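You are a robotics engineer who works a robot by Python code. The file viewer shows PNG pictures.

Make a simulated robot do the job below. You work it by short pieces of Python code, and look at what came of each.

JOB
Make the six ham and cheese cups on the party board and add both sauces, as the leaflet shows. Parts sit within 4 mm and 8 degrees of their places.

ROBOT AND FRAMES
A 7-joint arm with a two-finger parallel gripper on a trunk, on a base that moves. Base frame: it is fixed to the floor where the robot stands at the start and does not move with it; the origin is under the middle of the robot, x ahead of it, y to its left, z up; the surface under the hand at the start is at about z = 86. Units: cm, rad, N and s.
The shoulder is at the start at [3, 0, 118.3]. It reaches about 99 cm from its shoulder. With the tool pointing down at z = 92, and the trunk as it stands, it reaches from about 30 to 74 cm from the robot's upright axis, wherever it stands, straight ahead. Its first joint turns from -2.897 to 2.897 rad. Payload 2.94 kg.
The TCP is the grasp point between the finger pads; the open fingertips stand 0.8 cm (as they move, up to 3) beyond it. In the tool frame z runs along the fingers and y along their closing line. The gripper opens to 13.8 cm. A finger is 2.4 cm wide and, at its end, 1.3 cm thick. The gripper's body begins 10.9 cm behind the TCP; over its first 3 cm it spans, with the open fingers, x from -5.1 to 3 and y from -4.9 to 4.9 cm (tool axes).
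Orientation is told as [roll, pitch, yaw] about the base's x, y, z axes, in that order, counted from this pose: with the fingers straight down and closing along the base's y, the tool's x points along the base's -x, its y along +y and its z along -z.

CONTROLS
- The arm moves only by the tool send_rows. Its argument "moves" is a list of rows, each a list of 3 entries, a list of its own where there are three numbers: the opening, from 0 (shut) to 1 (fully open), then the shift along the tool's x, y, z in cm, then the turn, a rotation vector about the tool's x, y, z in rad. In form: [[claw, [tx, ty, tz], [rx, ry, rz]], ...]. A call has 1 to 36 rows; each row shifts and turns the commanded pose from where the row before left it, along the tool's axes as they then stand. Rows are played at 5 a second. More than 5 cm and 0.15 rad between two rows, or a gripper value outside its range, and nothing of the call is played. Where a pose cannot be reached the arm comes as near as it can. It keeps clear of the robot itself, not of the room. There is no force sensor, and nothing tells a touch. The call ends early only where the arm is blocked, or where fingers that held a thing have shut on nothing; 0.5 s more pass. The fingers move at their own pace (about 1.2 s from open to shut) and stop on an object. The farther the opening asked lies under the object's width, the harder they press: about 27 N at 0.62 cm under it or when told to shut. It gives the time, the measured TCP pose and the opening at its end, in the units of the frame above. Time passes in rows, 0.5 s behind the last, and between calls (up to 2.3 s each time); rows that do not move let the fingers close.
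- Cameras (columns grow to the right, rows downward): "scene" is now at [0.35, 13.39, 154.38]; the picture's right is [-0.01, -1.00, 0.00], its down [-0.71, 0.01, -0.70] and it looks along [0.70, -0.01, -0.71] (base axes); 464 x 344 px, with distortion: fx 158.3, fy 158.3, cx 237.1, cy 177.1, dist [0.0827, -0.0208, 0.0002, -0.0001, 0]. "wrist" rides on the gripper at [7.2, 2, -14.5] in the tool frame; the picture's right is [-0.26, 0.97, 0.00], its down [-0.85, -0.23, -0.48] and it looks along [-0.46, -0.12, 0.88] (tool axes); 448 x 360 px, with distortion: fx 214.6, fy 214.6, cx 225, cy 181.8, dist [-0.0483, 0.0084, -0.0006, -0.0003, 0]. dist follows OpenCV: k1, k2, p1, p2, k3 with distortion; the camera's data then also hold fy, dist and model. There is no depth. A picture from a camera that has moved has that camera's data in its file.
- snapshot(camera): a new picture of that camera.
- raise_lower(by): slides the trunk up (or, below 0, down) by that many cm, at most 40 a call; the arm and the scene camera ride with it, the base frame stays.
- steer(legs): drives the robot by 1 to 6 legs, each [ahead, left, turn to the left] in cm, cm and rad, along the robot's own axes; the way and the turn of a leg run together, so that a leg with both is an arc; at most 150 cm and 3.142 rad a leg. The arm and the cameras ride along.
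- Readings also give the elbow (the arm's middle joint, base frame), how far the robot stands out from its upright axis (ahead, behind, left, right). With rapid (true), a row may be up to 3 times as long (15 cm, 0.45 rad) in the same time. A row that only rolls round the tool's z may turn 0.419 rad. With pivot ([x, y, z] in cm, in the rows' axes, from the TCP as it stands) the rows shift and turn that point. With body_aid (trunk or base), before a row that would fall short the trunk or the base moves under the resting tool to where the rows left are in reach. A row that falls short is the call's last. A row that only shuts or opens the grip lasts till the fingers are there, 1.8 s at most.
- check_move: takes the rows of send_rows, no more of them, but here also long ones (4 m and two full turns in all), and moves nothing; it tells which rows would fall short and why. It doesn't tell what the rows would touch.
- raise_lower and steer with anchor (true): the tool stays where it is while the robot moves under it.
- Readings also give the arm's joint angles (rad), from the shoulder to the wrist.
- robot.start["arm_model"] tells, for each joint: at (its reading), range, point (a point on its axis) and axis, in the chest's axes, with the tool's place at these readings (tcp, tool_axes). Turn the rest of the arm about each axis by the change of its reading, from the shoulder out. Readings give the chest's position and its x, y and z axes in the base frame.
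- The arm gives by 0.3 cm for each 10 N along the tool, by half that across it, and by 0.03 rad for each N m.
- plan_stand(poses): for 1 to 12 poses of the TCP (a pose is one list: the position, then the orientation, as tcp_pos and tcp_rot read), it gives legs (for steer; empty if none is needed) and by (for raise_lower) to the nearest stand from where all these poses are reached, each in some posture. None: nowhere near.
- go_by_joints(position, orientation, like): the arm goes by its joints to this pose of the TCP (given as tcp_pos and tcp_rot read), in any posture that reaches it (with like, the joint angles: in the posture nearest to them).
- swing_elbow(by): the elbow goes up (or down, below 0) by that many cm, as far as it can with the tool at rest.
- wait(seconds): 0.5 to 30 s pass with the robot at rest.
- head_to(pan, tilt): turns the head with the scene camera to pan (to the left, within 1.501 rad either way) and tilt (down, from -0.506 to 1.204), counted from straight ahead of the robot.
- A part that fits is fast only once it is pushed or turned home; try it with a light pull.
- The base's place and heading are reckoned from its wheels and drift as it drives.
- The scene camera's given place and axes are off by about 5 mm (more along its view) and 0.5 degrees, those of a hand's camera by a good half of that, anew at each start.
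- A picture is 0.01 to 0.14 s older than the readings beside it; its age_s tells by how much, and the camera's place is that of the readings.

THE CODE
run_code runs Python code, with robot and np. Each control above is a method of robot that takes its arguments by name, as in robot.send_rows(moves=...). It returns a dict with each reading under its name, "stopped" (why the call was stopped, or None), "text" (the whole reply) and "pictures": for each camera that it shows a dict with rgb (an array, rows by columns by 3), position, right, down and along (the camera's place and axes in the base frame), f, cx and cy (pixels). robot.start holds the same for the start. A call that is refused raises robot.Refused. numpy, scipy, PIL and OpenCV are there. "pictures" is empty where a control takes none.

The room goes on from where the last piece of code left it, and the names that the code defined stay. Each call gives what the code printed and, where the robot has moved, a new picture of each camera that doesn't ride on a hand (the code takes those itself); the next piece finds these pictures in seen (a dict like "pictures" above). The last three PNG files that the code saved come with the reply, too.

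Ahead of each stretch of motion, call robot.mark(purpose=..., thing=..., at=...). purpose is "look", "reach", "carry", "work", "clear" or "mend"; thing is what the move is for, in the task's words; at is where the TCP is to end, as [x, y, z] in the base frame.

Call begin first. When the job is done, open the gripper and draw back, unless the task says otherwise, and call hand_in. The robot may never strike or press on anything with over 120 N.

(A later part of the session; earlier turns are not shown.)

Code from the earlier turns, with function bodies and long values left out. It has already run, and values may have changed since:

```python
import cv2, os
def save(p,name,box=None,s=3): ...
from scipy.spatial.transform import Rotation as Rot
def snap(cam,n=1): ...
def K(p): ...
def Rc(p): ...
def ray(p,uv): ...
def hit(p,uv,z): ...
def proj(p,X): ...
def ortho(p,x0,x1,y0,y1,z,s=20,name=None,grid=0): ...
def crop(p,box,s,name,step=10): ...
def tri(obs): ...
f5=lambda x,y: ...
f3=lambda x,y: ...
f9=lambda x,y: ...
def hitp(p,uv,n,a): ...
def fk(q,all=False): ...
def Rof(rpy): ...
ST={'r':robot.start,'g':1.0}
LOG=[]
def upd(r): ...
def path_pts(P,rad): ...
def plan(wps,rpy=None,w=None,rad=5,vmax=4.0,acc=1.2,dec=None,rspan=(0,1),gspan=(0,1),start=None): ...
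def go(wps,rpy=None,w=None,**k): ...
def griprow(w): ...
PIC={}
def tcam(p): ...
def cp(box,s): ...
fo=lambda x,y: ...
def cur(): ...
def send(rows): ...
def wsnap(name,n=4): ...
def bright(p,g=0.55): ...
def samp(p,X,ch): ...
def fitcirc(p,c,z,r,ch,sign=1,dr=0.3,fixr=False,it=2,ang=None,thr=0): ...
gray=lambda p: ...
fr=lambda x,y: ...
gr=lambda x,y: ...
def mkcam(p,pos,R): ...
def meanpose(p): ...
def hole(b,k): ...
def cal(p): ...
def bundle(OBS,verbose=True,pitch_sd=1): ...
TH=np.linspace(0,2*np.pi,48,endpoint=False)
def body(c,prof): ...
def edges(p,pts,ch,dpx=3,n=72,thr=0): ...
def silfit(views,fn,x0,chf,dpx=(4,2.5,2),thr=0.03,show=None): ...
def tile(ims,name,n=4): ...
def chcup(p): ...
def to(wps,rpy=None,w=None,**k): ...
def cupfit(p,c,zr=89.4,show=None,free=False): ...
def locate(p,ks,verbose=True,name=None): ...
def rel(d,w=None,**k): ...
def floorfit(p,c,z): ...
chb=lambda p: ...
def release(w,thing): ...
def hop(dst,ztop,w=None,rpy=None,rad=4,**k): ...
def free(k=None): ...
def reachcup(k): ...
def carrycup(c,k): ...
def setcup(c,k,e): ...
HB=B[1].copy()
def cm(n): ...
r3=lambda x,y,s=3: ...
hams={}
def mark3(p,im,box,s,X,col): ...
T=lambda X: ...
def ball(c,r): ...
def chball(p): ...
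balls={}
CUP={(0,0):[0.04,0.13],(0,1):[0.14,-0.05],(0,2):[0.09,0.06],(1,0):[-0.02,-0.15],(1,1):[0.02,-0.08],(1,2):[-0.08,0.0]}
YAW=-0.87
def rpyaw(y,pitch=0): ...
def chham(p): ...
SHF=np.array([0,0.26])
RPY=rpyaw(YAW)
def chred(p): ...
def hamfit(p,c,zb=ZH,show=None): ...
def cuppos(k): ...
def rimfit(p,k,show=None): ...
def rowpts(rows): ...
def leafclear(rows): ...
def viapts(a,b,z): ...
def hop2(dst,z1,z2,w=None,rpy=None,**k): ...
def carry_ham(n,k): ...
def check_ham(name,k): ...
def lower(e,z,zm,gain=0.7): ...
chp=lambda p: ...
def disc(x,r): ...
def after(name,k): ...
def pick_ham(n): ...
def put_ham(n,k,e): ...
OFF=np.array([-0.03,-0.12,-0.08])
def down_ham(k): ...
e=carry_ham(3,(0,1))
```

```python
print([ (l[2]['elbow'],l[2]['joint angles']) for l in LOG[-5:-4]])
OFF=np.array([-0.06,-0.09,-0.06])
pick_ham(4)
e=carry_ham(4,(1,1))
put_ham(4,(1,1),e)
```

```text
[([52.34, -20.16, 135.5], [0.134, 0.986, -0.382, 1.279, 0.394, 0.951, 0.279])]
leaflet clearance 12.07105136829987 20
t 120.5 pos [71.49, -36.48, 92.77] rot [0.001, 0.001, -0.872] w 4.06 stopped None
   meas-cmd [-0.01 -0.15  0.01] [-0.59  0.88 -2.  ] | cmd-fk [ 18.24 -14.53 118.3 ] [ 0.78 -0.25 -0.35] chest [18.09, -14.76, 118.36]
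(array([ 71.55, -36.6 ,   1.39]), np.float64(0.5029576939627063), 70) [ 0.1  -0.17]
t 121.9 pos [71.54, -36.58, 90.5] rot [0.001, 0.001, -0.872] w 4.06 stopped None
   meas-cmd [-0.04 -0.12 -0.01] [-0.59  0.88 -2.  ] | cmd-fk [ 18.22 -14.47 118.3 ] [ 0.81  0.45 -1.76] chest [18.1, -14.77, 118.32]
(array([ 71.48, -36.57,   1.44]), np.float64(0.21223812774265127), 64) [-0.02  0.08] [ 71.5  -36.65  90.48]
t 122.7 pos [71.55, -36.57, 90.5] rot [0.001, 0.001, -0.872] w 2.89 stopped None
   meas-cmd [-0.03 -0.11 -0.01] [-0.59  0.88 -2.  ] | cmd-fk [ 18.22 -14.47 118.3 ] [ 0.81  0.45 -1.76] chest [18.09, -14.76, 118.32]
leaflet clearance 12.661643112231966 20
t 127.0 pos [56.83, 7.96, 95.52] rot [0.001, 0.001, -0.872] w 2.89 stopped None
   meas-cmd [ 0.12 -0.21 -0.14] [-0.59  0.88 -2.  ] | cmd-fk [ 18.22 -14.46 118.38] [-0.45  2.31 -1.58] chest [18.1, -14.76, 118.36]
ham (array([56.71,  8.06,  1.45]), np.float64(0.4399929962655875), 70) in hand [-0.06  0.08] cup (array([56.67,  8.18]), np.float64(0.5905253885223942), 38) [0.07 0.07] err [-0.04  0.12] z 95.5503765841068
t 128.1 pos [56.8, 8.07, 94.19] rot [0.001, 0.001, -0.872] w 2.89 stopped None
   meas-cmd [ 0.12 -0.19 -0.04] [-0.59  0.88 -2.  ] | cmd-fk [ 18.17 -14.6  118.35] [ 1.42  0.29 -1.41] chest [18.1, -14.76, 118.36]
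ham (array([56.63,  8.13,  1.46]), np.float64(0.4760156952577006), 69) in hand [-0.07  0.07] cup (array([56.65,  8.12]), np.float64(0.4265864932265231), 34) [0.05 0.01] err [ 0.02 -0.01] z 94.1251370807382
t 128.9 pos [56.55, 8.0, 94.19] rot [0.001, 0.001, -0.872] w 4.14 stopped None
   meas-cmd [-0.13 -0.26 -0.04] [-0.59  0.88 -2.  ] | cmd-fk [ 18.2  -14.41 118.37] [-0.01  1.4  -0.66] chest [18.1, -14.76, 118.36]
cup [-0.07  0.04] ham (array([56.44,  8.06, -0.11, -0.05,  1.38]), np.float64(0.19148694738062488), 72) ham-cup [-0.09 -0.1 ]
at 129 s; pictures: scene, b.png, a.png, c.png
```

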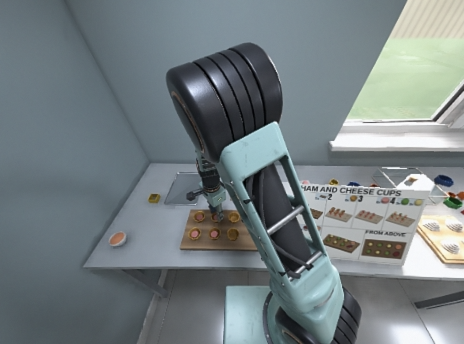

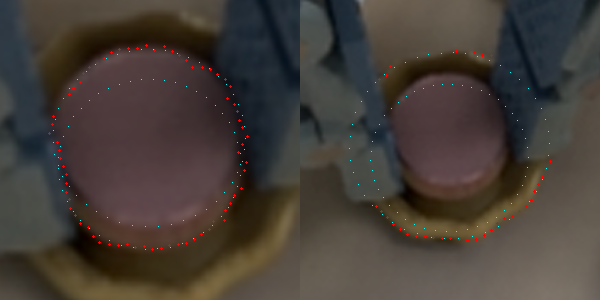

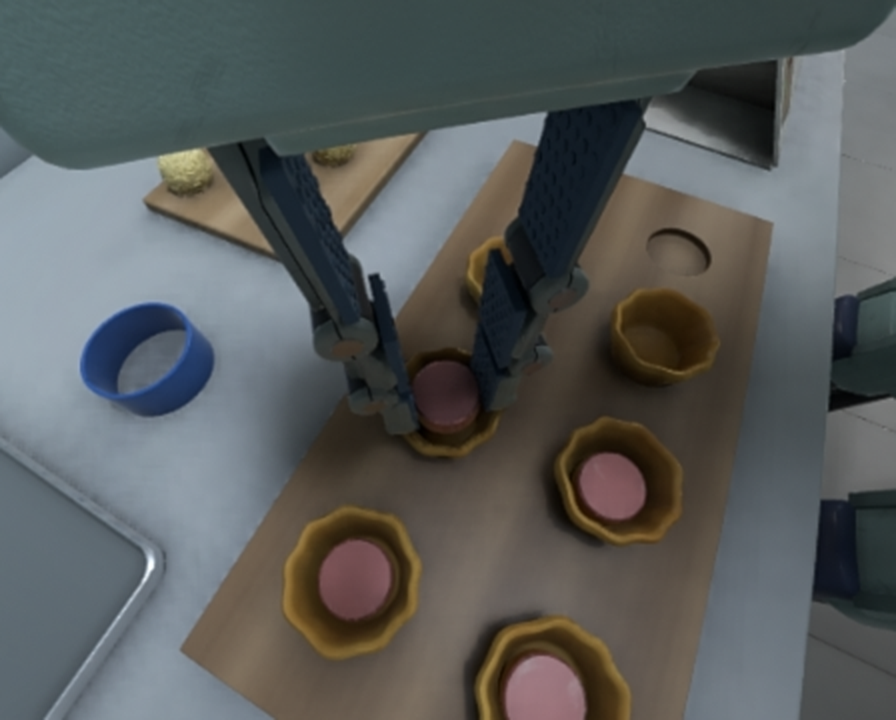

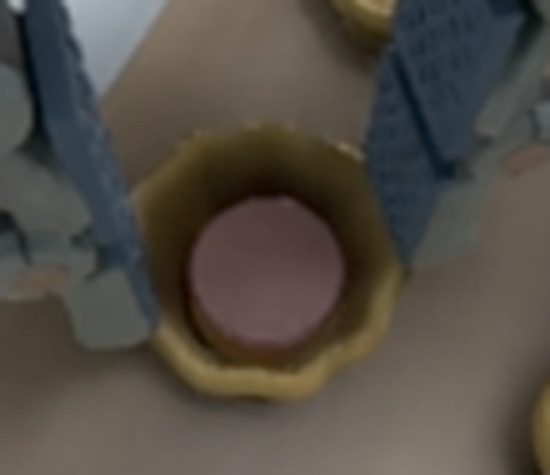

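```python
OFF=np.array([-0.03,-0.14,-0.06])
pick_ham(6)
e=carry_ham(6,(0,2))
put_ham(6,(0,2),e)
sh=[]
for k,vs in [((1,1),'hR4 hP6 hQ6'),((0,1),'hR3 hQ4 hQ6'),((1,0),'hR2 hQ3 hQ4'),((0,0),'hR1 hQ2 hQ3')]:
    print(k,silfit([cm(v) for v in vs.split()],lambda x:disc(x,x[5]),[*cuppos(k),90,0,0,1.38],chp,show=sh),cuppos(k))
tile(sh,'b.png',6)
```

```text
leaflet clearance 13.149344318138931 21
t 133.6 pos [79.98, -40.62, 92.85] rot [0.001, 0.002, -0.872] w 4.14 stopped None
   meas-cmd [-0.18 -0.2   0.09] [ 0.18  1.53 -2.  ] | cmd-fk [ 18.42 -14.44 118.21] [ 0.11  1.37 -2.04] chest [18.1, -14.76, 118.36]
(array([ 80.04, -40.67,   1.41]), np.float64(0.40196463169341), 72) [ 0.13 -0.06]
t 135.0 pos [80.08, -40.6, 90.46] rot [0.001, 0.001, -0.872] w 4.14 stopped None
   meas-cmd [-0.17 -0.14 -0.05] [-0.59  0.88 -2.  ] | cmd-fk [ 18.31 -14.52 118.3 ] [ 0.81  0.94 -2.34] chest [18.09, -14.76, 118.36]
(array([ 80.03, -40.56,   1.44]), np.float64(0.20608622777677965), 71) [-0.06  0.03] [ 80.09 -40.59  90.5 ]
t 136.1 pos [80.08, -40.59, 90.49] rot [0.001, 0.001, -0.872] w 2.92 stopped None
   meas-cmd [-0.17 -0.13 -0.02] [-0.59  0.88 -2.  ] | cmd-fk [ 18.35 -14.53 118.33] [ 1.19  1.8  -2.67] chest [18.1, -14.76, 118.36]
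leaflet clearance 12.393001965325363 21
t 140.6 pos [48.32, 0.37, 95.6] rot [0.001, 0.001, -0.872] w 2.92 stopped None
   meas-cmd [-0.2  -0.21 -0.06] [-0.59  0.88 -2.  ] | cmd-fk [ 18.35 -14.56 118.36] [ 1.42  0.78 -0.78] chest [18.1, -14.76, 118.39]
ham (array([48.25,  0.41,  1.48]), np.float64(0.5330910425742843), 64) in hand [-0.03  0.03] cup (array([48.38,  0.39]), np.float64(0.6253853002433516), 47) [-0.08 -0.06] err [ 0.12 -0.02] z 95.59945888257299
t 141.7 pos [48.69, 0.51, 94.21] rot [0.001, 0.001, -0.872] w 2.92 stopped None
   meas-cmd [ 0.08 -0.05 -0.  ] [-0.59  0.88 -2.  ] | cmd-fk [ 18.21 -14.51 118.37] [ 0.82  0.83 -1.98] chest [18.11, -14.76, 118.39]
ham (array([48.58,  0.49,  1.46]), np.float64(0.4335005094796145), 72) in hand [-0.03  0.03] cup (array([48.49,  0.51]), np.float64(0.5720414351799477), 43) [0.03 0.06] err [-0.09  0.02] z 94.20560965850429
t 142.5 pos [48.66, 0.5, 94.26] rot [0.003, 0.001, -0.872] w 4.07 stopped None
   meas-cmd [ 0.05 -0.06  0.05] [ 0.7  -0.65 -2.  ] | cmd-fk [ 18.25 -14.56 118.33] [ 1.38  0.21 -1.17] chest [18.1, -14.76, 118.39]
cup [0.01 0.03] ham (array([48.54,  0.48, -0.01, -0.04,  1.39]), np.float64(0.08790346514236091), 72) ham-cup [0.07 0.  ]
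(1, 1) (array([56.44,  8.06, 90.15, -0.05, -0.08,  1.38]), np.float64(0.3852629887772281), 216) [56.59  8.11]
(0, 1) (array([48.77,  8.44, 90.12,  0.01, -0.  ,  1.39]), np.float64(0.3655396830634601), 210) [48.71  8.35]
(1, 0) (array([56.85, 16.04, 89.86, -0.02,  0.02,  1.41]), np.float64(0.36114080756576783), 213) [56.76 16.05]
(0, 0) (array([48.8 , 16.65, 89.99, -0.01,  0.04,  1.39]), np.float64(0.22311662216780448), 212) [48.81 16.53]
at 143 s; pictures: scene, a.png, c.png, b.png
```

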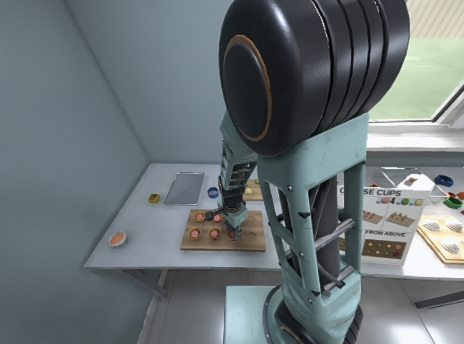

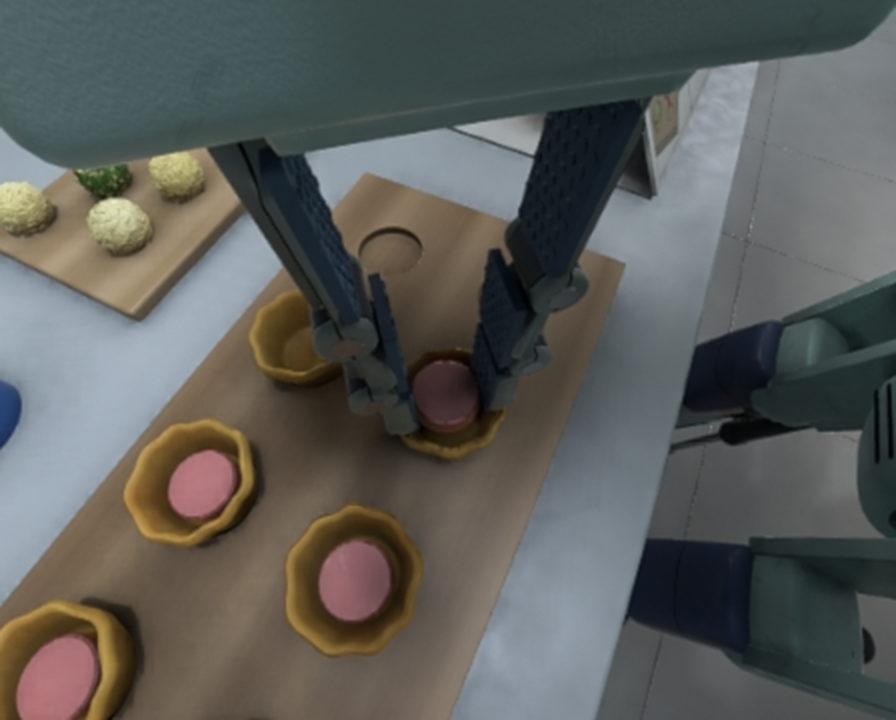

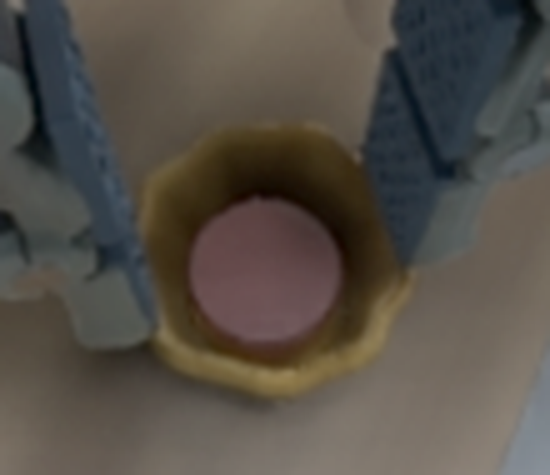

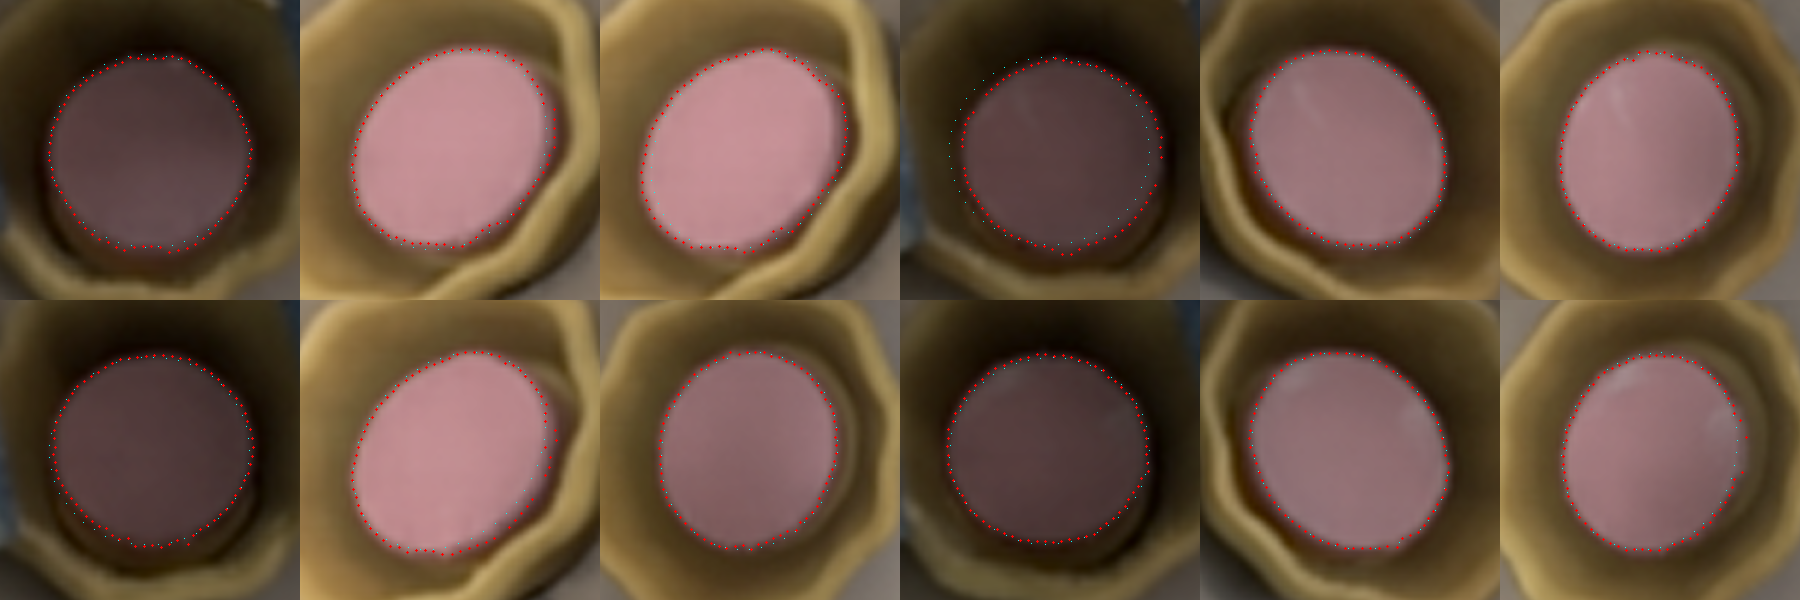

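```python
pick_ham(5)
e=carry_ham(5,(1,2))
put_ham(5,(1,2),e)
sh=[]
chg=lambda p:p['rgb'][...,2].astype(float)/50
for k,vs in [((1,1),'hR4 hQ6 hQ5'),((1,0),'hR2 hQ3 hQ4'),((0,2),'hR6 hP5 hQ5')]:
    for v in vs.split():
        print(k,v,silfit([cm(v)],lambda x:disc([x[0],x[1],90,x[2],x[3]],x[4]),[*cuppos(k),0,0,1.38],chg,show=sh)[0]-[*rimfit(cm(v),k)[0],0,0,0])
tile(sh,'b.png',3)
```

```text
leaflet clearance 11.862276297910089 20
t 146.9 pos [74.05, -41.17, 92.82] rot [0.003, 0.001, -0.872] w 4.07 stopped None
   meas-cmd [-0.1  -0.17  0.06] [ 0.7  -0.65 -2.  ] | cmd-fk [ 18.35 -14.59 118.2 ] [ 2.41  0.22 -2.7 ] chest [18.09, -14.76, 118.32]
(array([ 74.28, -41.53,   1.42]), np.float64(0.27615687982311954), 64) [ 0.3  -0.33]
t 148.1 pos [74.37, -41.31, 90.53] rot [0.003, 0.001, -0.872] w 4.07 stopped None
   meas-cmd [-0.01 -0.06  0.02] [ 0.7  -0.65 -2.  ] | cmd-fk [ 18.22 -14.5  118.12] [ 0.35 -0.98 -0.93] chest [18.09, -14.76, 118.32]
(array([ 74.3 , -41.33,   1.42]), np.float64(0.22832867340204643), 64) [-0.01 -0.07] [ 74.31 -41.26  90.57]
t 149.0 pos [74.38, -41.31, 90.51] rot [0.003, 0.001, -0.872] w 2.93 stopped None
   meas-cmd [ 0.   -0.06  0.  ] [ 0.7  -0.65 -2.  ] | cmd-fk [ 18.27 -14.51 118.24] [ 0.82  0.96 -0.93] chest [18.1, -14.76, 118.32]
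leaflet clearance 12.420939900901313 19
t 153.2 pos [56.11, 0.37, 95.71] rot [0.003, 0.001, -0.872] w 2.93 stopped None
   meas-cmd [-0.13 -0.18  0.05] [ 0.7  -0.65 -2.  ] | cmd-fk [ 18.19 -14.57 118.2 ] [ 2.06 -2.06 -0.93] chest [18.1, -14.76, 118.34]
ham (array([56.15,  0.28,  1.49]), np.float64(0.6140964930656452), 63) in hand [ 0.03 -0.07] cup (array([56.31,  0.22]), np.float64(0.5041017145103872), 42) [0.02 0.03] err [ 0.16 -0.06] z 95.71048472956176
t 154.2 pos [56.21, 0.34, 94.19] rot [0.002, 0.002, -0.87] w 2.93 stopped None
   meas-cmd [-0.16 -0.16  0.04] [ 0.82  0.76 -0.  ] | cmd-fk [ 18.35 -14.56 118.22] [0.74 1.17 0.44] chest [18.11, -14.75, 118.34]
ham (array([56.21,  0.37,  1.44]), np.float64(0.4185741128438849), 68) in hand [-0.02 -0.01] cup (array([56.36,  0.31]), np.float64(0.43813065098903436), 30) [0.07 0.12] err [ 0.15 -0.06] z 94.21001654202337
t 155.0 pos [56.18, 0.33, 94.18] rot [0.003, 0.002, -0.87] w 4.06 stopped None
   meas-cmd [-0.19 -0.17  0.03] [ 1.46 -0.   -0.  ] | cmd-fk [ 18.32 -14.59 118.15] [ 2.09 -0.3   0.44] chest [18.09, -14.76, 118.34]
cup [0.07 0.11] ham (array([56.26,  0.36, -0.13, -0.08,  1.38]), np.float64(0.18523956059443236), 72) ham-cup [-0.11  0.07]
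(1, 1) hR4 [-0.08 -0.11 -0.07 -0.02  1.38]
(1, 1) hQ6 [ 0.04  0.01 -0.02 -0.02  1.4 ]
(1, 1) hQ5 [-0.04 -0.01  0.13 -0.05  1.38]
(1, 0) hR2 [ 0.07 -0.04 -0.04 -0.01  1.38]
(1, 0) hQ3 [ 0.07  0.07 -0.05 -0.05  1.4 ]
(1, 0) hQ4 [ 0.05  0.07 -0.05 -0.03  1.38]
(0, 2) hR6 [ 0.08 -0.01 -0.01 -0.02  1.38]
(0, 2) hP5 [ 0.01  0.05  0.01 -0.01  1.4 ]
(0, 2) hQ5 [0.01 0.05 0.02 0.01 1.4 ]
at 155 s; pictures: scene, a.png, c.png, b.png
```

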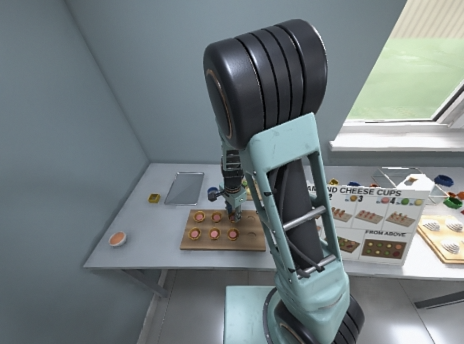

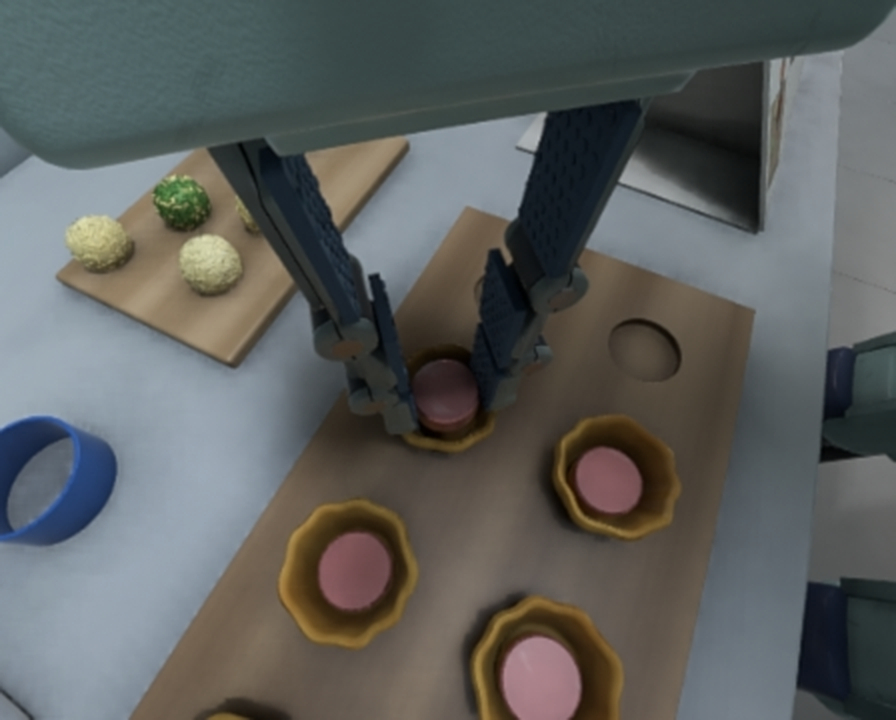

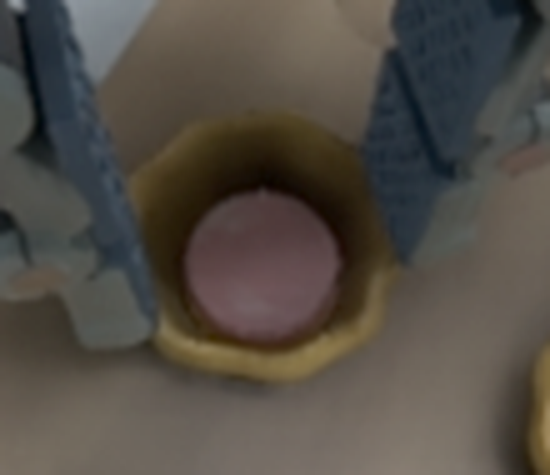

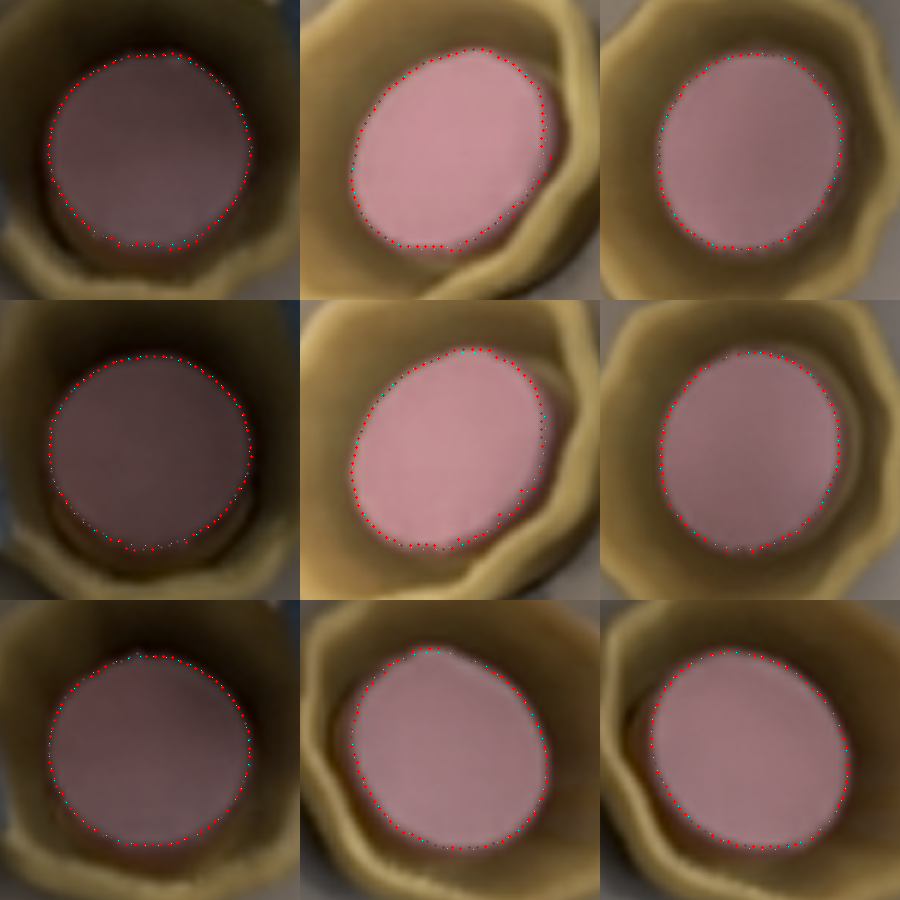

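```python
def view(p,X,half=3,n=400):
    d=np.array(X,float)-p['position']; D=np.linalg.norm(d); d/=D
    r=np.cross(d,[0,0,1]); r/=np.linalg.norm(r); u=np.cross(r,d)
    a=np.linspace(-half,half,n); P_=np.array(X)+a[None,:,None]*r-a[:,None,None]*u
    uv=proj(p,P_.reshape(-1,3)).reshape(n,n,2).astype(np.float32)
    return cv2.remap(bright(p,.8)['rgb'],uv[...,0],uv[...,1],cv2.INTER_CUBIC),np.degrees(np.arcsin(-d[2]))
ims=[]
for n,k in [('Gb','y3'),('W5','y3'),('W5','g1'),('W4','g2'),('hQ6','y1'),('hQ5','y1'),('Qd','y1'),('B0','y2')]:
    X=balls[k][:3]-(0 if n[0] in 'hB' else np.r_[SHF,0]); im,el=view(cm(n),X,2.5); print(n,k,el)
    for a in TH: cv2.circle(im,(int(200+1.65*80*np.cos(a)),int(200+1.65*80*np.sin(a))),1,(255,0,0),-1)
    ims.append(im)
tile(ims,'a.png',4)
ims=[]
for z in (87.2,87.6):
  for n in ('W2','W4','Qd','hQ5','hQ6'):
    dy=0.22 if n[0]=='h' else 0
    ims.append(ortho(cm(n),67,73,-2+dy,4+dy,z,50)[:300,:300].copy())
    for i in range(6):
        for j in range(6): cv2.circle(ims[-1],(50*i,50*j),1,(255,0,0),-1)
tile(ims,'b.png',5)
```

```text
Gb y3 29.90395096502041
W5 y3 26.702125865696495
W5 g1 25.008503041321983
W4 g2 27.483786308793565
hQ6 y1 34.03355762063114
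hQ5 y1 41.73354801744545
Qd y1 35.87694294603513
B0 y2 79.17169008453509
at 155 s; pictures: a.png, b.png
```

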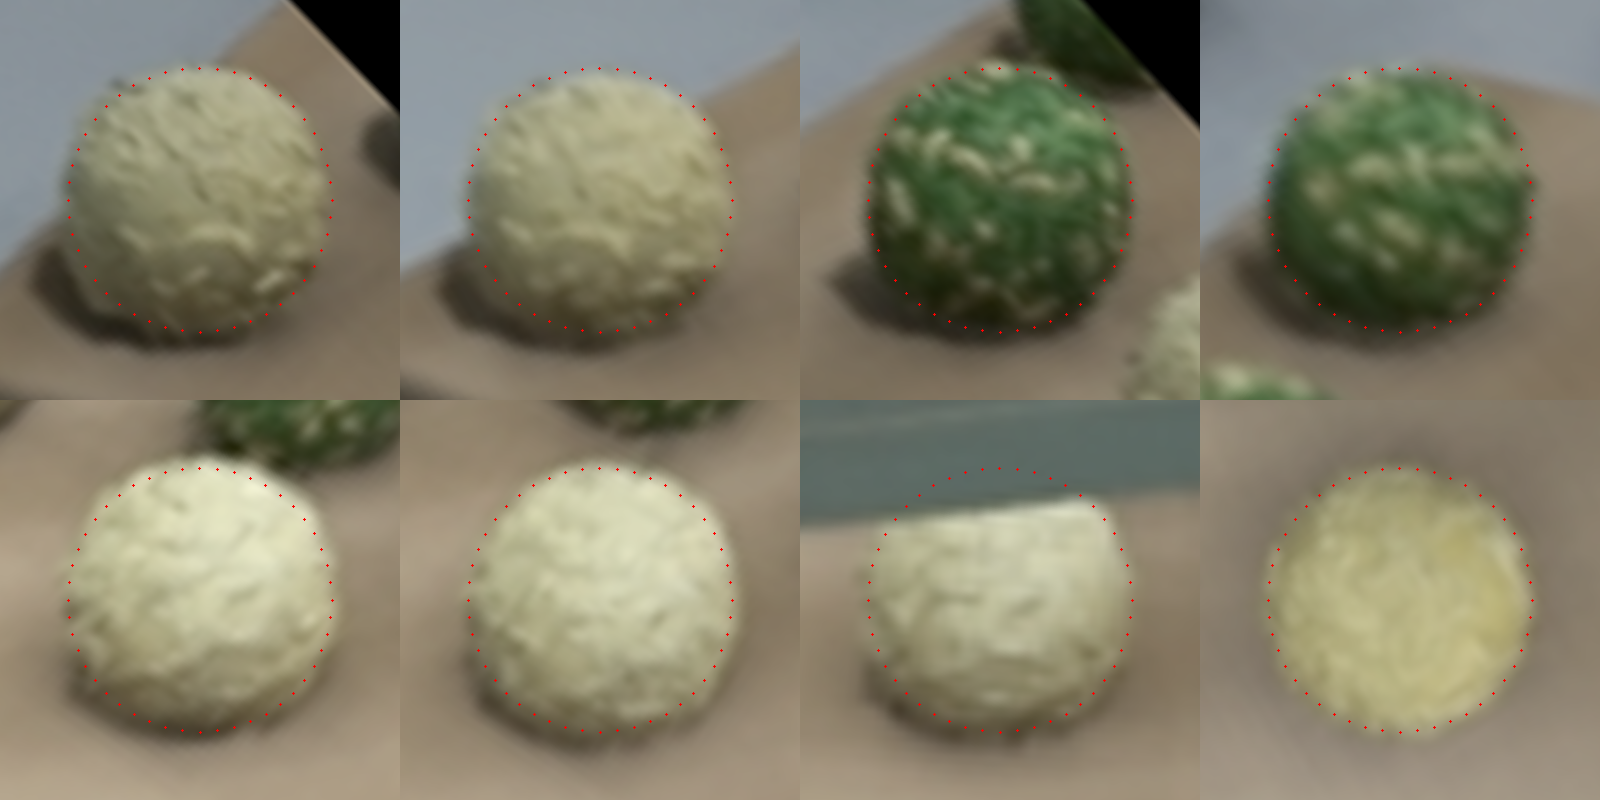

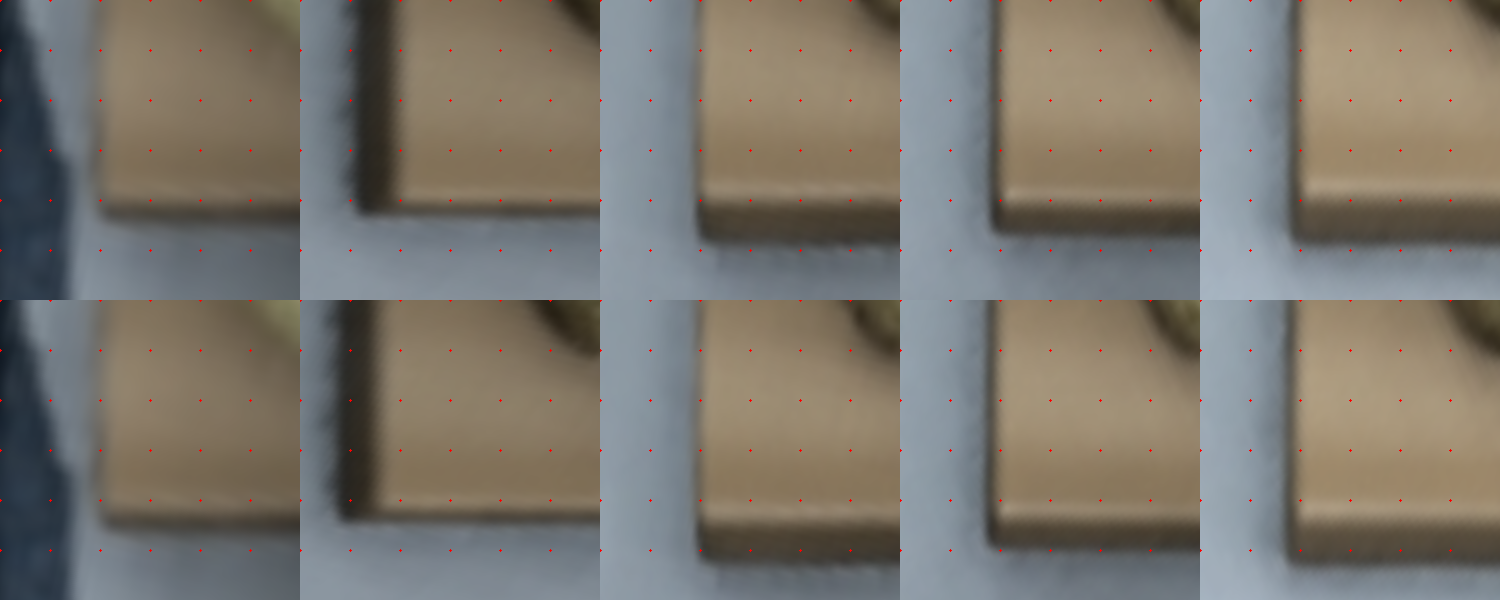

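```python
OFF=np.array([-0.09,-0.14,0.0])
ZB=88.68
def ballfit(p,c,z=ZB,show=None): return silfit([p],lambda x:ball([x[0],x[1],z],x[2]),[c[0],c[1],1.67],lambda p:cv2.GaussianBlur(chball(p),(0,0),0.6),dpx=(5,3,2.5),thr=0.02,show=show)
def over_ball(b,yaw):
    global RPY
    RPY=rpyaw(yaw); c=balls[b][:2]
    robot.mark(purpose='reach',thing='cheese ball',at=[*c.round(2),91.1])
    send(hop2([*c,94.6],100.5,99,4.8,rspan=(.12,.85),gspan=(.2,.4)))
    P=wsnap('bF'+b,8); t=meanpose(P)[0]; sh=[]; f=ballfit(cal(P),c,show=sh); e=f[0][:2]-t[:2]; print(f,e)
    tile(sh,'b.png'); save(P['rgb'][::-1,::-1],'a.png',None,2)
    assert np.abs(e).max()<0.5 and abs(f[0][2]-1.67)<.15
    p0=cur()[0]; dz=91.08-OFF[2]-p0[2]; e=e*.8
    send(plan([p0+[e[0],e[1],dz*.4],p0+[e[0],e[1],dz]],acc=0.55,rad=0.5))
    P=wsnap('bG'+b,8); t=meanpose(P)[0]; f=ballfit(cal(P),c,show=sh); e=f[0][:2]-t[:2]; print(f,e,t)
    tile(sh,'b.png'); save(P['rgb'][::-1,::-1],'a.png',None,2)
    assert np.abs(e).max()<0.3 and -.3<t[2]-91.08<.2
    send([griprow(2.95)])
    P=wsnap('bH'+b,8); t=meanpose(P)[0]; f=ballfit(cal(P),c,show=sh); print(f,f[0][:2]-t[:2],t)
    ST['db']=np.r_[f[0][:2],ZB]-t
    tile(sh,'b.png'); save(P['rgb'][::-1,::-1],'a.png',None,2)
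over_ball('y1',YAW)
```

```text
leaflet clearance 23.041320893100387 12
t 157.8 pos [73.42, -2.38, 94.59] rot [0.006, 0.002, -0.872] w 4.8 stopped None
   meas-cmd [ 0.04 -0.18 -0.01] [ 3.4  -2.3  -2.01] | cmd-fk [ 18.17 -14.47 118.29] [ 1.78 -1.13 -1.24] chest [18.11, -14.76, 118.34]
(array([73.21, -2.38,  1.75]), np.float64(0.19246109672134537), 72) [-0.11 -0.01]
t 159.2 pos [73.16, -2.33, 91.15] rot [0.006, 0.002, -0.872] w 4.8 stopped None
   meas-cmd [-0.13 -0.12  0.07] [ 3.4  -2.3  -2.01] | cmd-fk [ 18.2  -14.57 118.18] [ 4.05 -3.16 -1.7 ] chest [18.1, -14.76, 118.34]
(array([73.22, -2.34,  1.74]), np.float64(0.4282225599129674), 72) [ 0.05 -0.07] [73.17 -2.27 91.17]
t 160.3 pos [73.14, -2.32, 91.13] rot [0.006, 0.002, -0.872] w 3.23 stopped None
   meas-cmd [-0.15 -0.11  0.05] [ 3.4  -2.3  -2.01] | cmd-fk [ 18.2  -14.57 118.18] [ 4.05 -3.16 -1.7 ] chest [18.1, -14.76, 118.34]
(array([73.18, -2.39,  1.75]), np.float64(0.4221435521920398), 63) [ 0.04 -0.12] [73.15 -2.26 91.15]
at 160 s; pictures: scene, b.png, a.png
```

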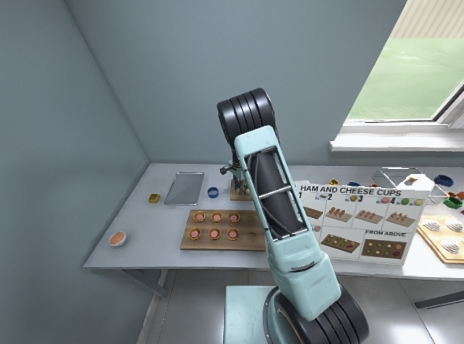

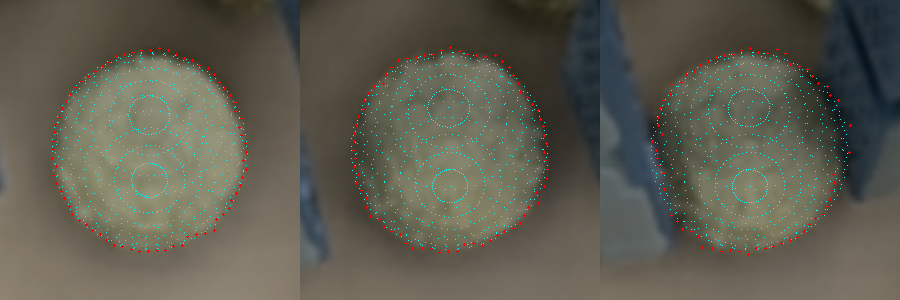

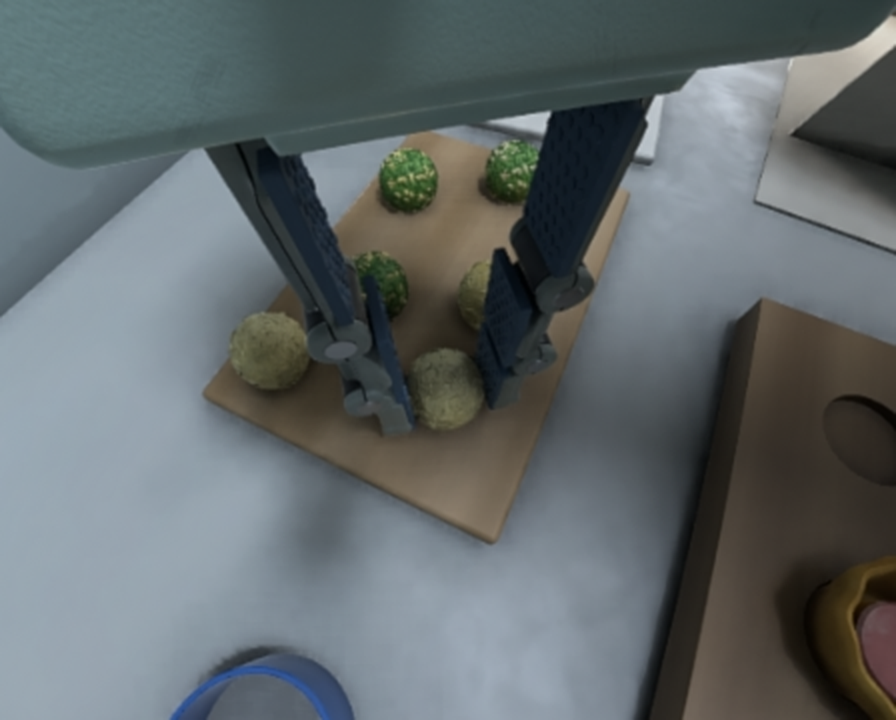

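```python
def inhand_shift(Pa,Pb,d):
    t,R=meanpose(Pa); u=np.round(proj(cal(Pa),t+d)).astype(int)
    hp=lambda P:(lambda g:(cv2.GaussianBlur(g,(0,0),.7)-cv2.GaussianBlur(g,(0,0),2.5)).astype(np.float32))(gray(P))
    a=hp(Pa)[u[1]-10:u[1]+11,u[0]-10:u[0]+11]; b=hp(Pb)[u[1]-18:u[1]+19,u[0]-18:u[0]+19]
    m=cv2.matchTemplate(b,a,cv2.TM_CCOEFF_NORMED); j,i=np.unravel_index(m.argmax(),m.shape); return int(i-8),int(j-8),round(float(m.max()),2)
def check_ball(name,b,k):
    P=wsnap(name,8); p=cal(P); t=meanpose(P)[0]; sh=[]; c=t+ST['db']
    g=rimfit(p,k,sh); tgt=g[0]-0.4*np.array(CUP[k]); e=tgt-c[:2]
    print('slip px',inhand_shift(PIC['bH'+b],P,ST['db']),'cup',g,g[0]-cuppos(k),'err',e,'z',t[2],'ball z',c[2])
    tile(sh,'b.png'); save(P['rgb'][::-1,::-1],'a.png',None,2)
    return e
def carry_ball(b,k):
    assert 3.05<ST['r']['gripper_width']<3.6
    ax=cur()[1][:,0]; d=ST['db']; ST['db']=np.r_[ax[:2]*(d[:2]@ax[:2]),d[2]]
    c=cuppos(k)-0.4*np.array(CUP[k])
    robot.mark(purpose='carry',thing='cheese ball',at=[*c.round(2),94.0])
    send(hop2([*(c-ST['db'][:2]),95.8],99.5,100.5))
    return check_ball('bP'+b,b,k)
ST['db'][:2]*=0.5
e=carry_ball('y1',(1,0))
assert np.abs(e).max()<.4
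lower(e,94.0,meanpose(PIC['bPy1'])[0][2],0.75)
e=check_ball('bQy1','y1',(1,0))
```

```text
leaflet clearance 26.20450541180562 14
t 163.5 pos [56.75, 16.18, 95.82] rot [-0.002, 0.004, -0.871] w 3.23 stopped None
   meas-cmd [-0.07 -0.12  0.02] [-0.23  5.11 -0.99] | cmd-fk [ 18.17 -14.62 118.24] [1.99 3.23 0.22] chest [18.1, -14.76, 118.35]
slip px (0, 0, 0.63) cup (array([56.73, 16.1 ]), np.float64(0.4354959940593801), 35) [-0.02  0.05] err [-0.09  0.04] z 95.80830164014083 ball z 93.34174885399361
t 164.8 pos [56.68, 16.17, 93.98] rot [0.0, 0.004, -0.871] w 3.23 stopped None
   meas-cmd [-0.07 -0.15 -0.02] [ 1.06  3.58 -1.  ] | cmd-fk [ 18.14 -14.61 118.24] [ 3.37  2.32 -1.84] chest [18.1, -14.76, 118.35]
slip px (0, 0, 0.64) cup (array([56.66, 16.1 ]), np.float64(0.5000094016460253), 30) [-0.1   0.05] err [-0.03 -0.  ] z 93.92027881427236 ball z 91.45372602812515
at 165 s; pictures: scene, b.png, a.png
```

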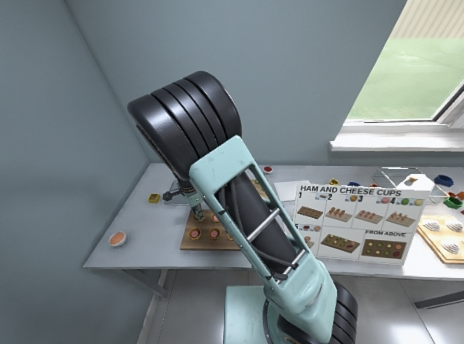

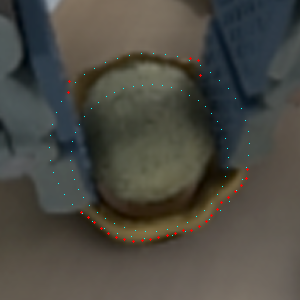

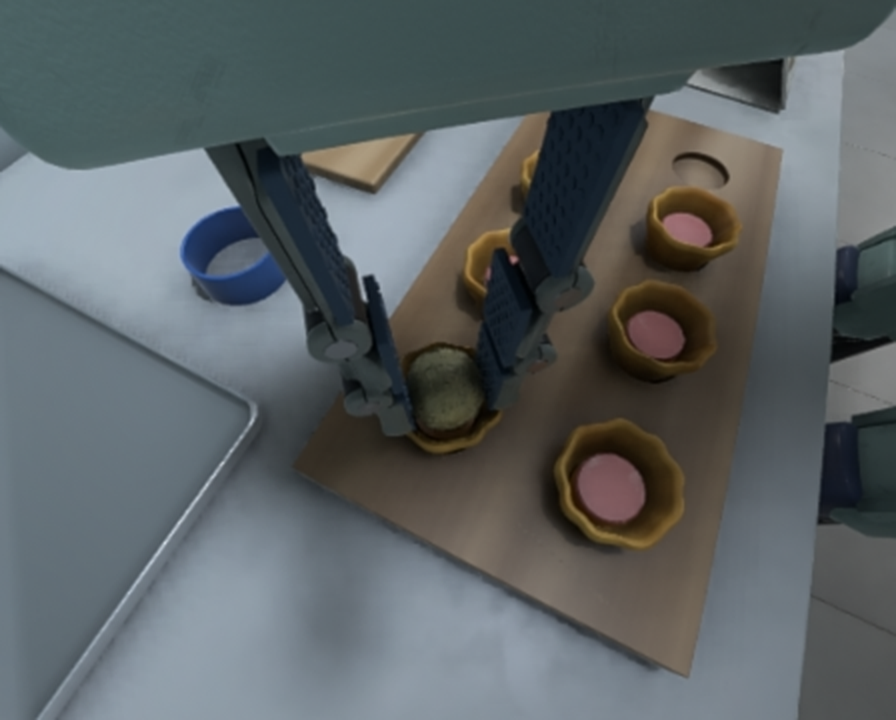

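```python
def let_ball(b,k):
    release(4.8,'cheese ball')
    P=wsnap('bR'+b,8); print('moved px',inhand_shift(PIC['bQ'+b],P,ST['db']))
    g=rimfit(cal(P),k); print('cup',g[0]-cuppos(k))
    save(np.hstack([bright(Q,.7)['rgb'][::-1,::-1][150:245,170:280] for Q in(PIC['bQ'+b],P)]),'c.png',None,5)
let_ball('y1',(1,0))
```

```text
t 165.4 pos [56.67, 16.17, 93.99] rot [0.0, 0.006, -0.871] w 4.84 stopped None
   meas-cmd [-0.08 -0.15 -0.01] [ 2.59  4.87 -0.99] | cmd-fk [ 18.14 -14.61 118.24] [ 3.37  2.32 -1.84] chest [18.1, -14.76, 118.35]
moved px (0, -1, 0.46)
cup [-0.09  0.06]
at 165 s; pictures: scene, c.png
```

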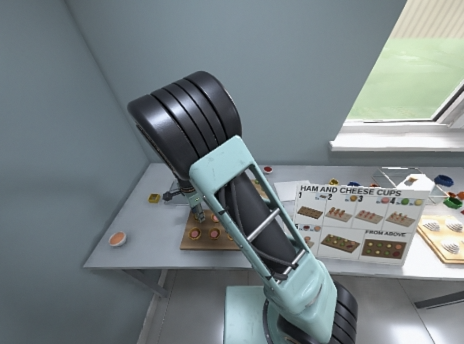

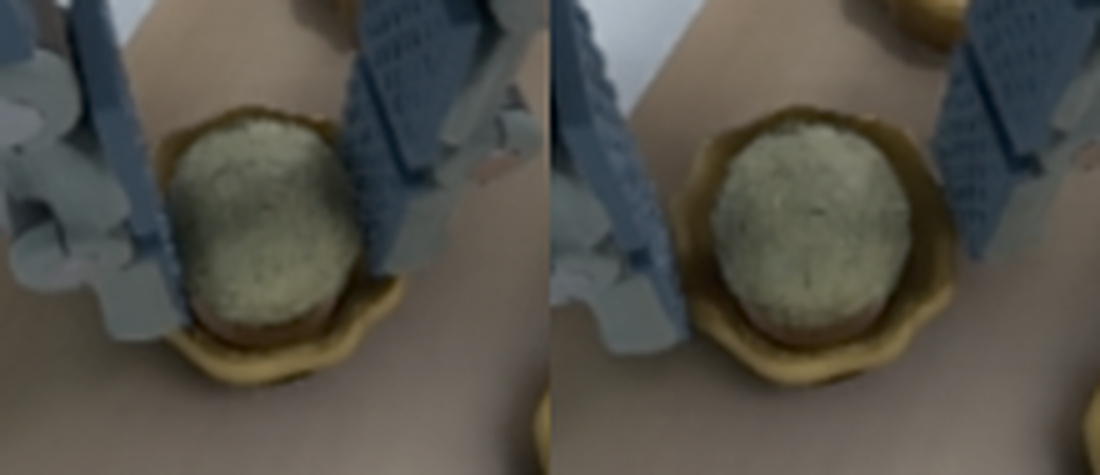

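```python
def ball_to(b,k):
    ST['db'][:2]*=0.7
    e=carry_ball(b,k)
    assert np.abs(e).max()<.4
    lower(e,93.95,meanpose(PIC['bP'+b])[0][2],0.75)
    e=check_ball('bQ'+b,b,k)
    assert np.linalg.norm(e)<.2 and meanpose(PIC['bQ'+b])[0][2]+ST['db'][2]<91.75
    let_ball(b,k)
over_ball('g1',0.25)
```

```text
leaflet clearance 27.481365641199666 17
t 169.3 pos [78.74, -5.64, 94.55] rot [0.005, 0.002, 0.252] w 4.84 stopped None
   meas-cmd [-0.07 -0.03 -0.05] [2.35 4.18 2.  ] | cmd-fk [ 18.19 -14.51 118.29] [ 2.4   2.63 -0.43] chest [18.09, -14.76, 118.35]
(array([78.6 , -5.78,  1.65]), np.float64(0.37073461788185114), 67) [-0.09 -0.09]
t 170.7 pos [78.77, -5.64, 91.15] rot [0.005, 0.002, 0.252] w 4.84 stopped None
   meas-cmd [0.03 0.04 0.07] [2.35 4.18 2.  ] | cmd-fk [ 18.17 -14.69 118.26] [2.07 3.77 1.95] chest [18.1, -14.76, 118.35]
(array([78.63, -5.79,  1.68]), np.float64(0.2635388253899009), 69) [-0.08 -0.17] [78.71 -5.62 91.14]
t 171.8 pos [78.77, -5.63, 91.15] rot [0.005, 0.002, 0.252] w 3.25 stopped None
   meas-cmd [0.03 0.05 0.07] [2.35 4.18 2.  ] | cmd-fk [ 18.17 -14.69 118.26] [2.07 3.77 1.95] chest [18.1, -14.76, 118.35]
(array([78.62, -5.68,  1.68]), np.float64(0.30878720804032866), 64) [-0.08 -0.07] [78.71 -5.62 91.14]
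at 172 s; pictures: scene, b.png, a.png
```

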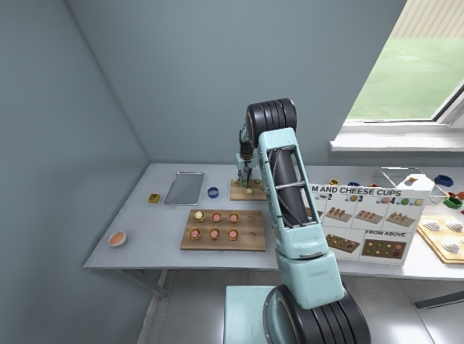

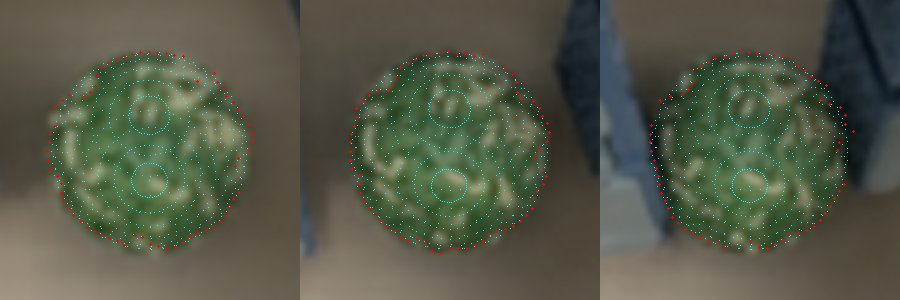

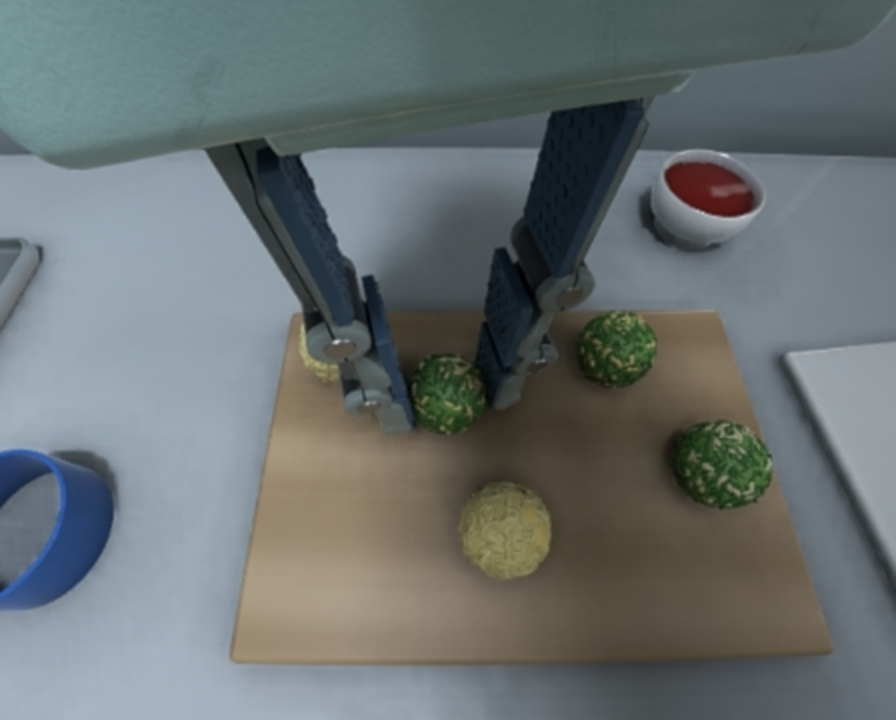

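```python
OFF=np.array([-0.04,-0.06,0.03])
ball_to('g1',(0,0))
```

```text
leaflet clearance 26.797754129579957 17
t 175.6 pos [48.75, 16.35, 95.72] rot [0.001, -0.002, 0.25] w 3.25 stopped None
   meas-cmd [-0.15 -0.21 -0.05] [-0.54 -0.69 -0.  ] | cmd-fk [ 18.21 -14.46 118.24] [-0.49 -0.39 -2.7 ] chest [18.09, -14.77, 118.32]
slip px (0, 0, 0.96) cup (array([48.63, 16.49]), np.float64(0.5189309998885818), 40) [-0.18 -0.04] err [-0.07  0.1 ] z 95.7721887504284 ball z 93.30988122649264
t 176.9 pos [48.74, 16.63, 93.98] rot [0.001, -0.002, 0.25] w 3.25 stopped None
   meas-cmd [-0.11 -0.    0.05] [-0.54 -0.69 -0.  ] | cmd-fk [ 18.18 -14.6  118.28] [-0.28 -1.62 -0.74] chest [18.09, -14.77, 118.32]
slip px (0, 0, 0.97) cup (array([48.69, 16.51]), np.float64(0.4682837578067165), 35) [-0.12 -0.02] err [-0.02 -0.14] z 93.9256950219911 ball z 91.46338749805534
t 177.7 pos [48.74, 16.63, 93.98] rot [0.001, -0.002, 0.25] w 4.78 stopped None
   meas-cmd [-0.11 -0.    0.05] [-0.54 -0.69 -0.  ] | cmd-fk [ 18.22 -14.63 118.28] [ 0.3  -0.9   0.04] chest [18.1, -14.76, 118.32]
moved px (0, -1, 0.93)
cup [-0.16  0.02]
at 178 s; pictures: scene, b.png, a.png, c.png
```

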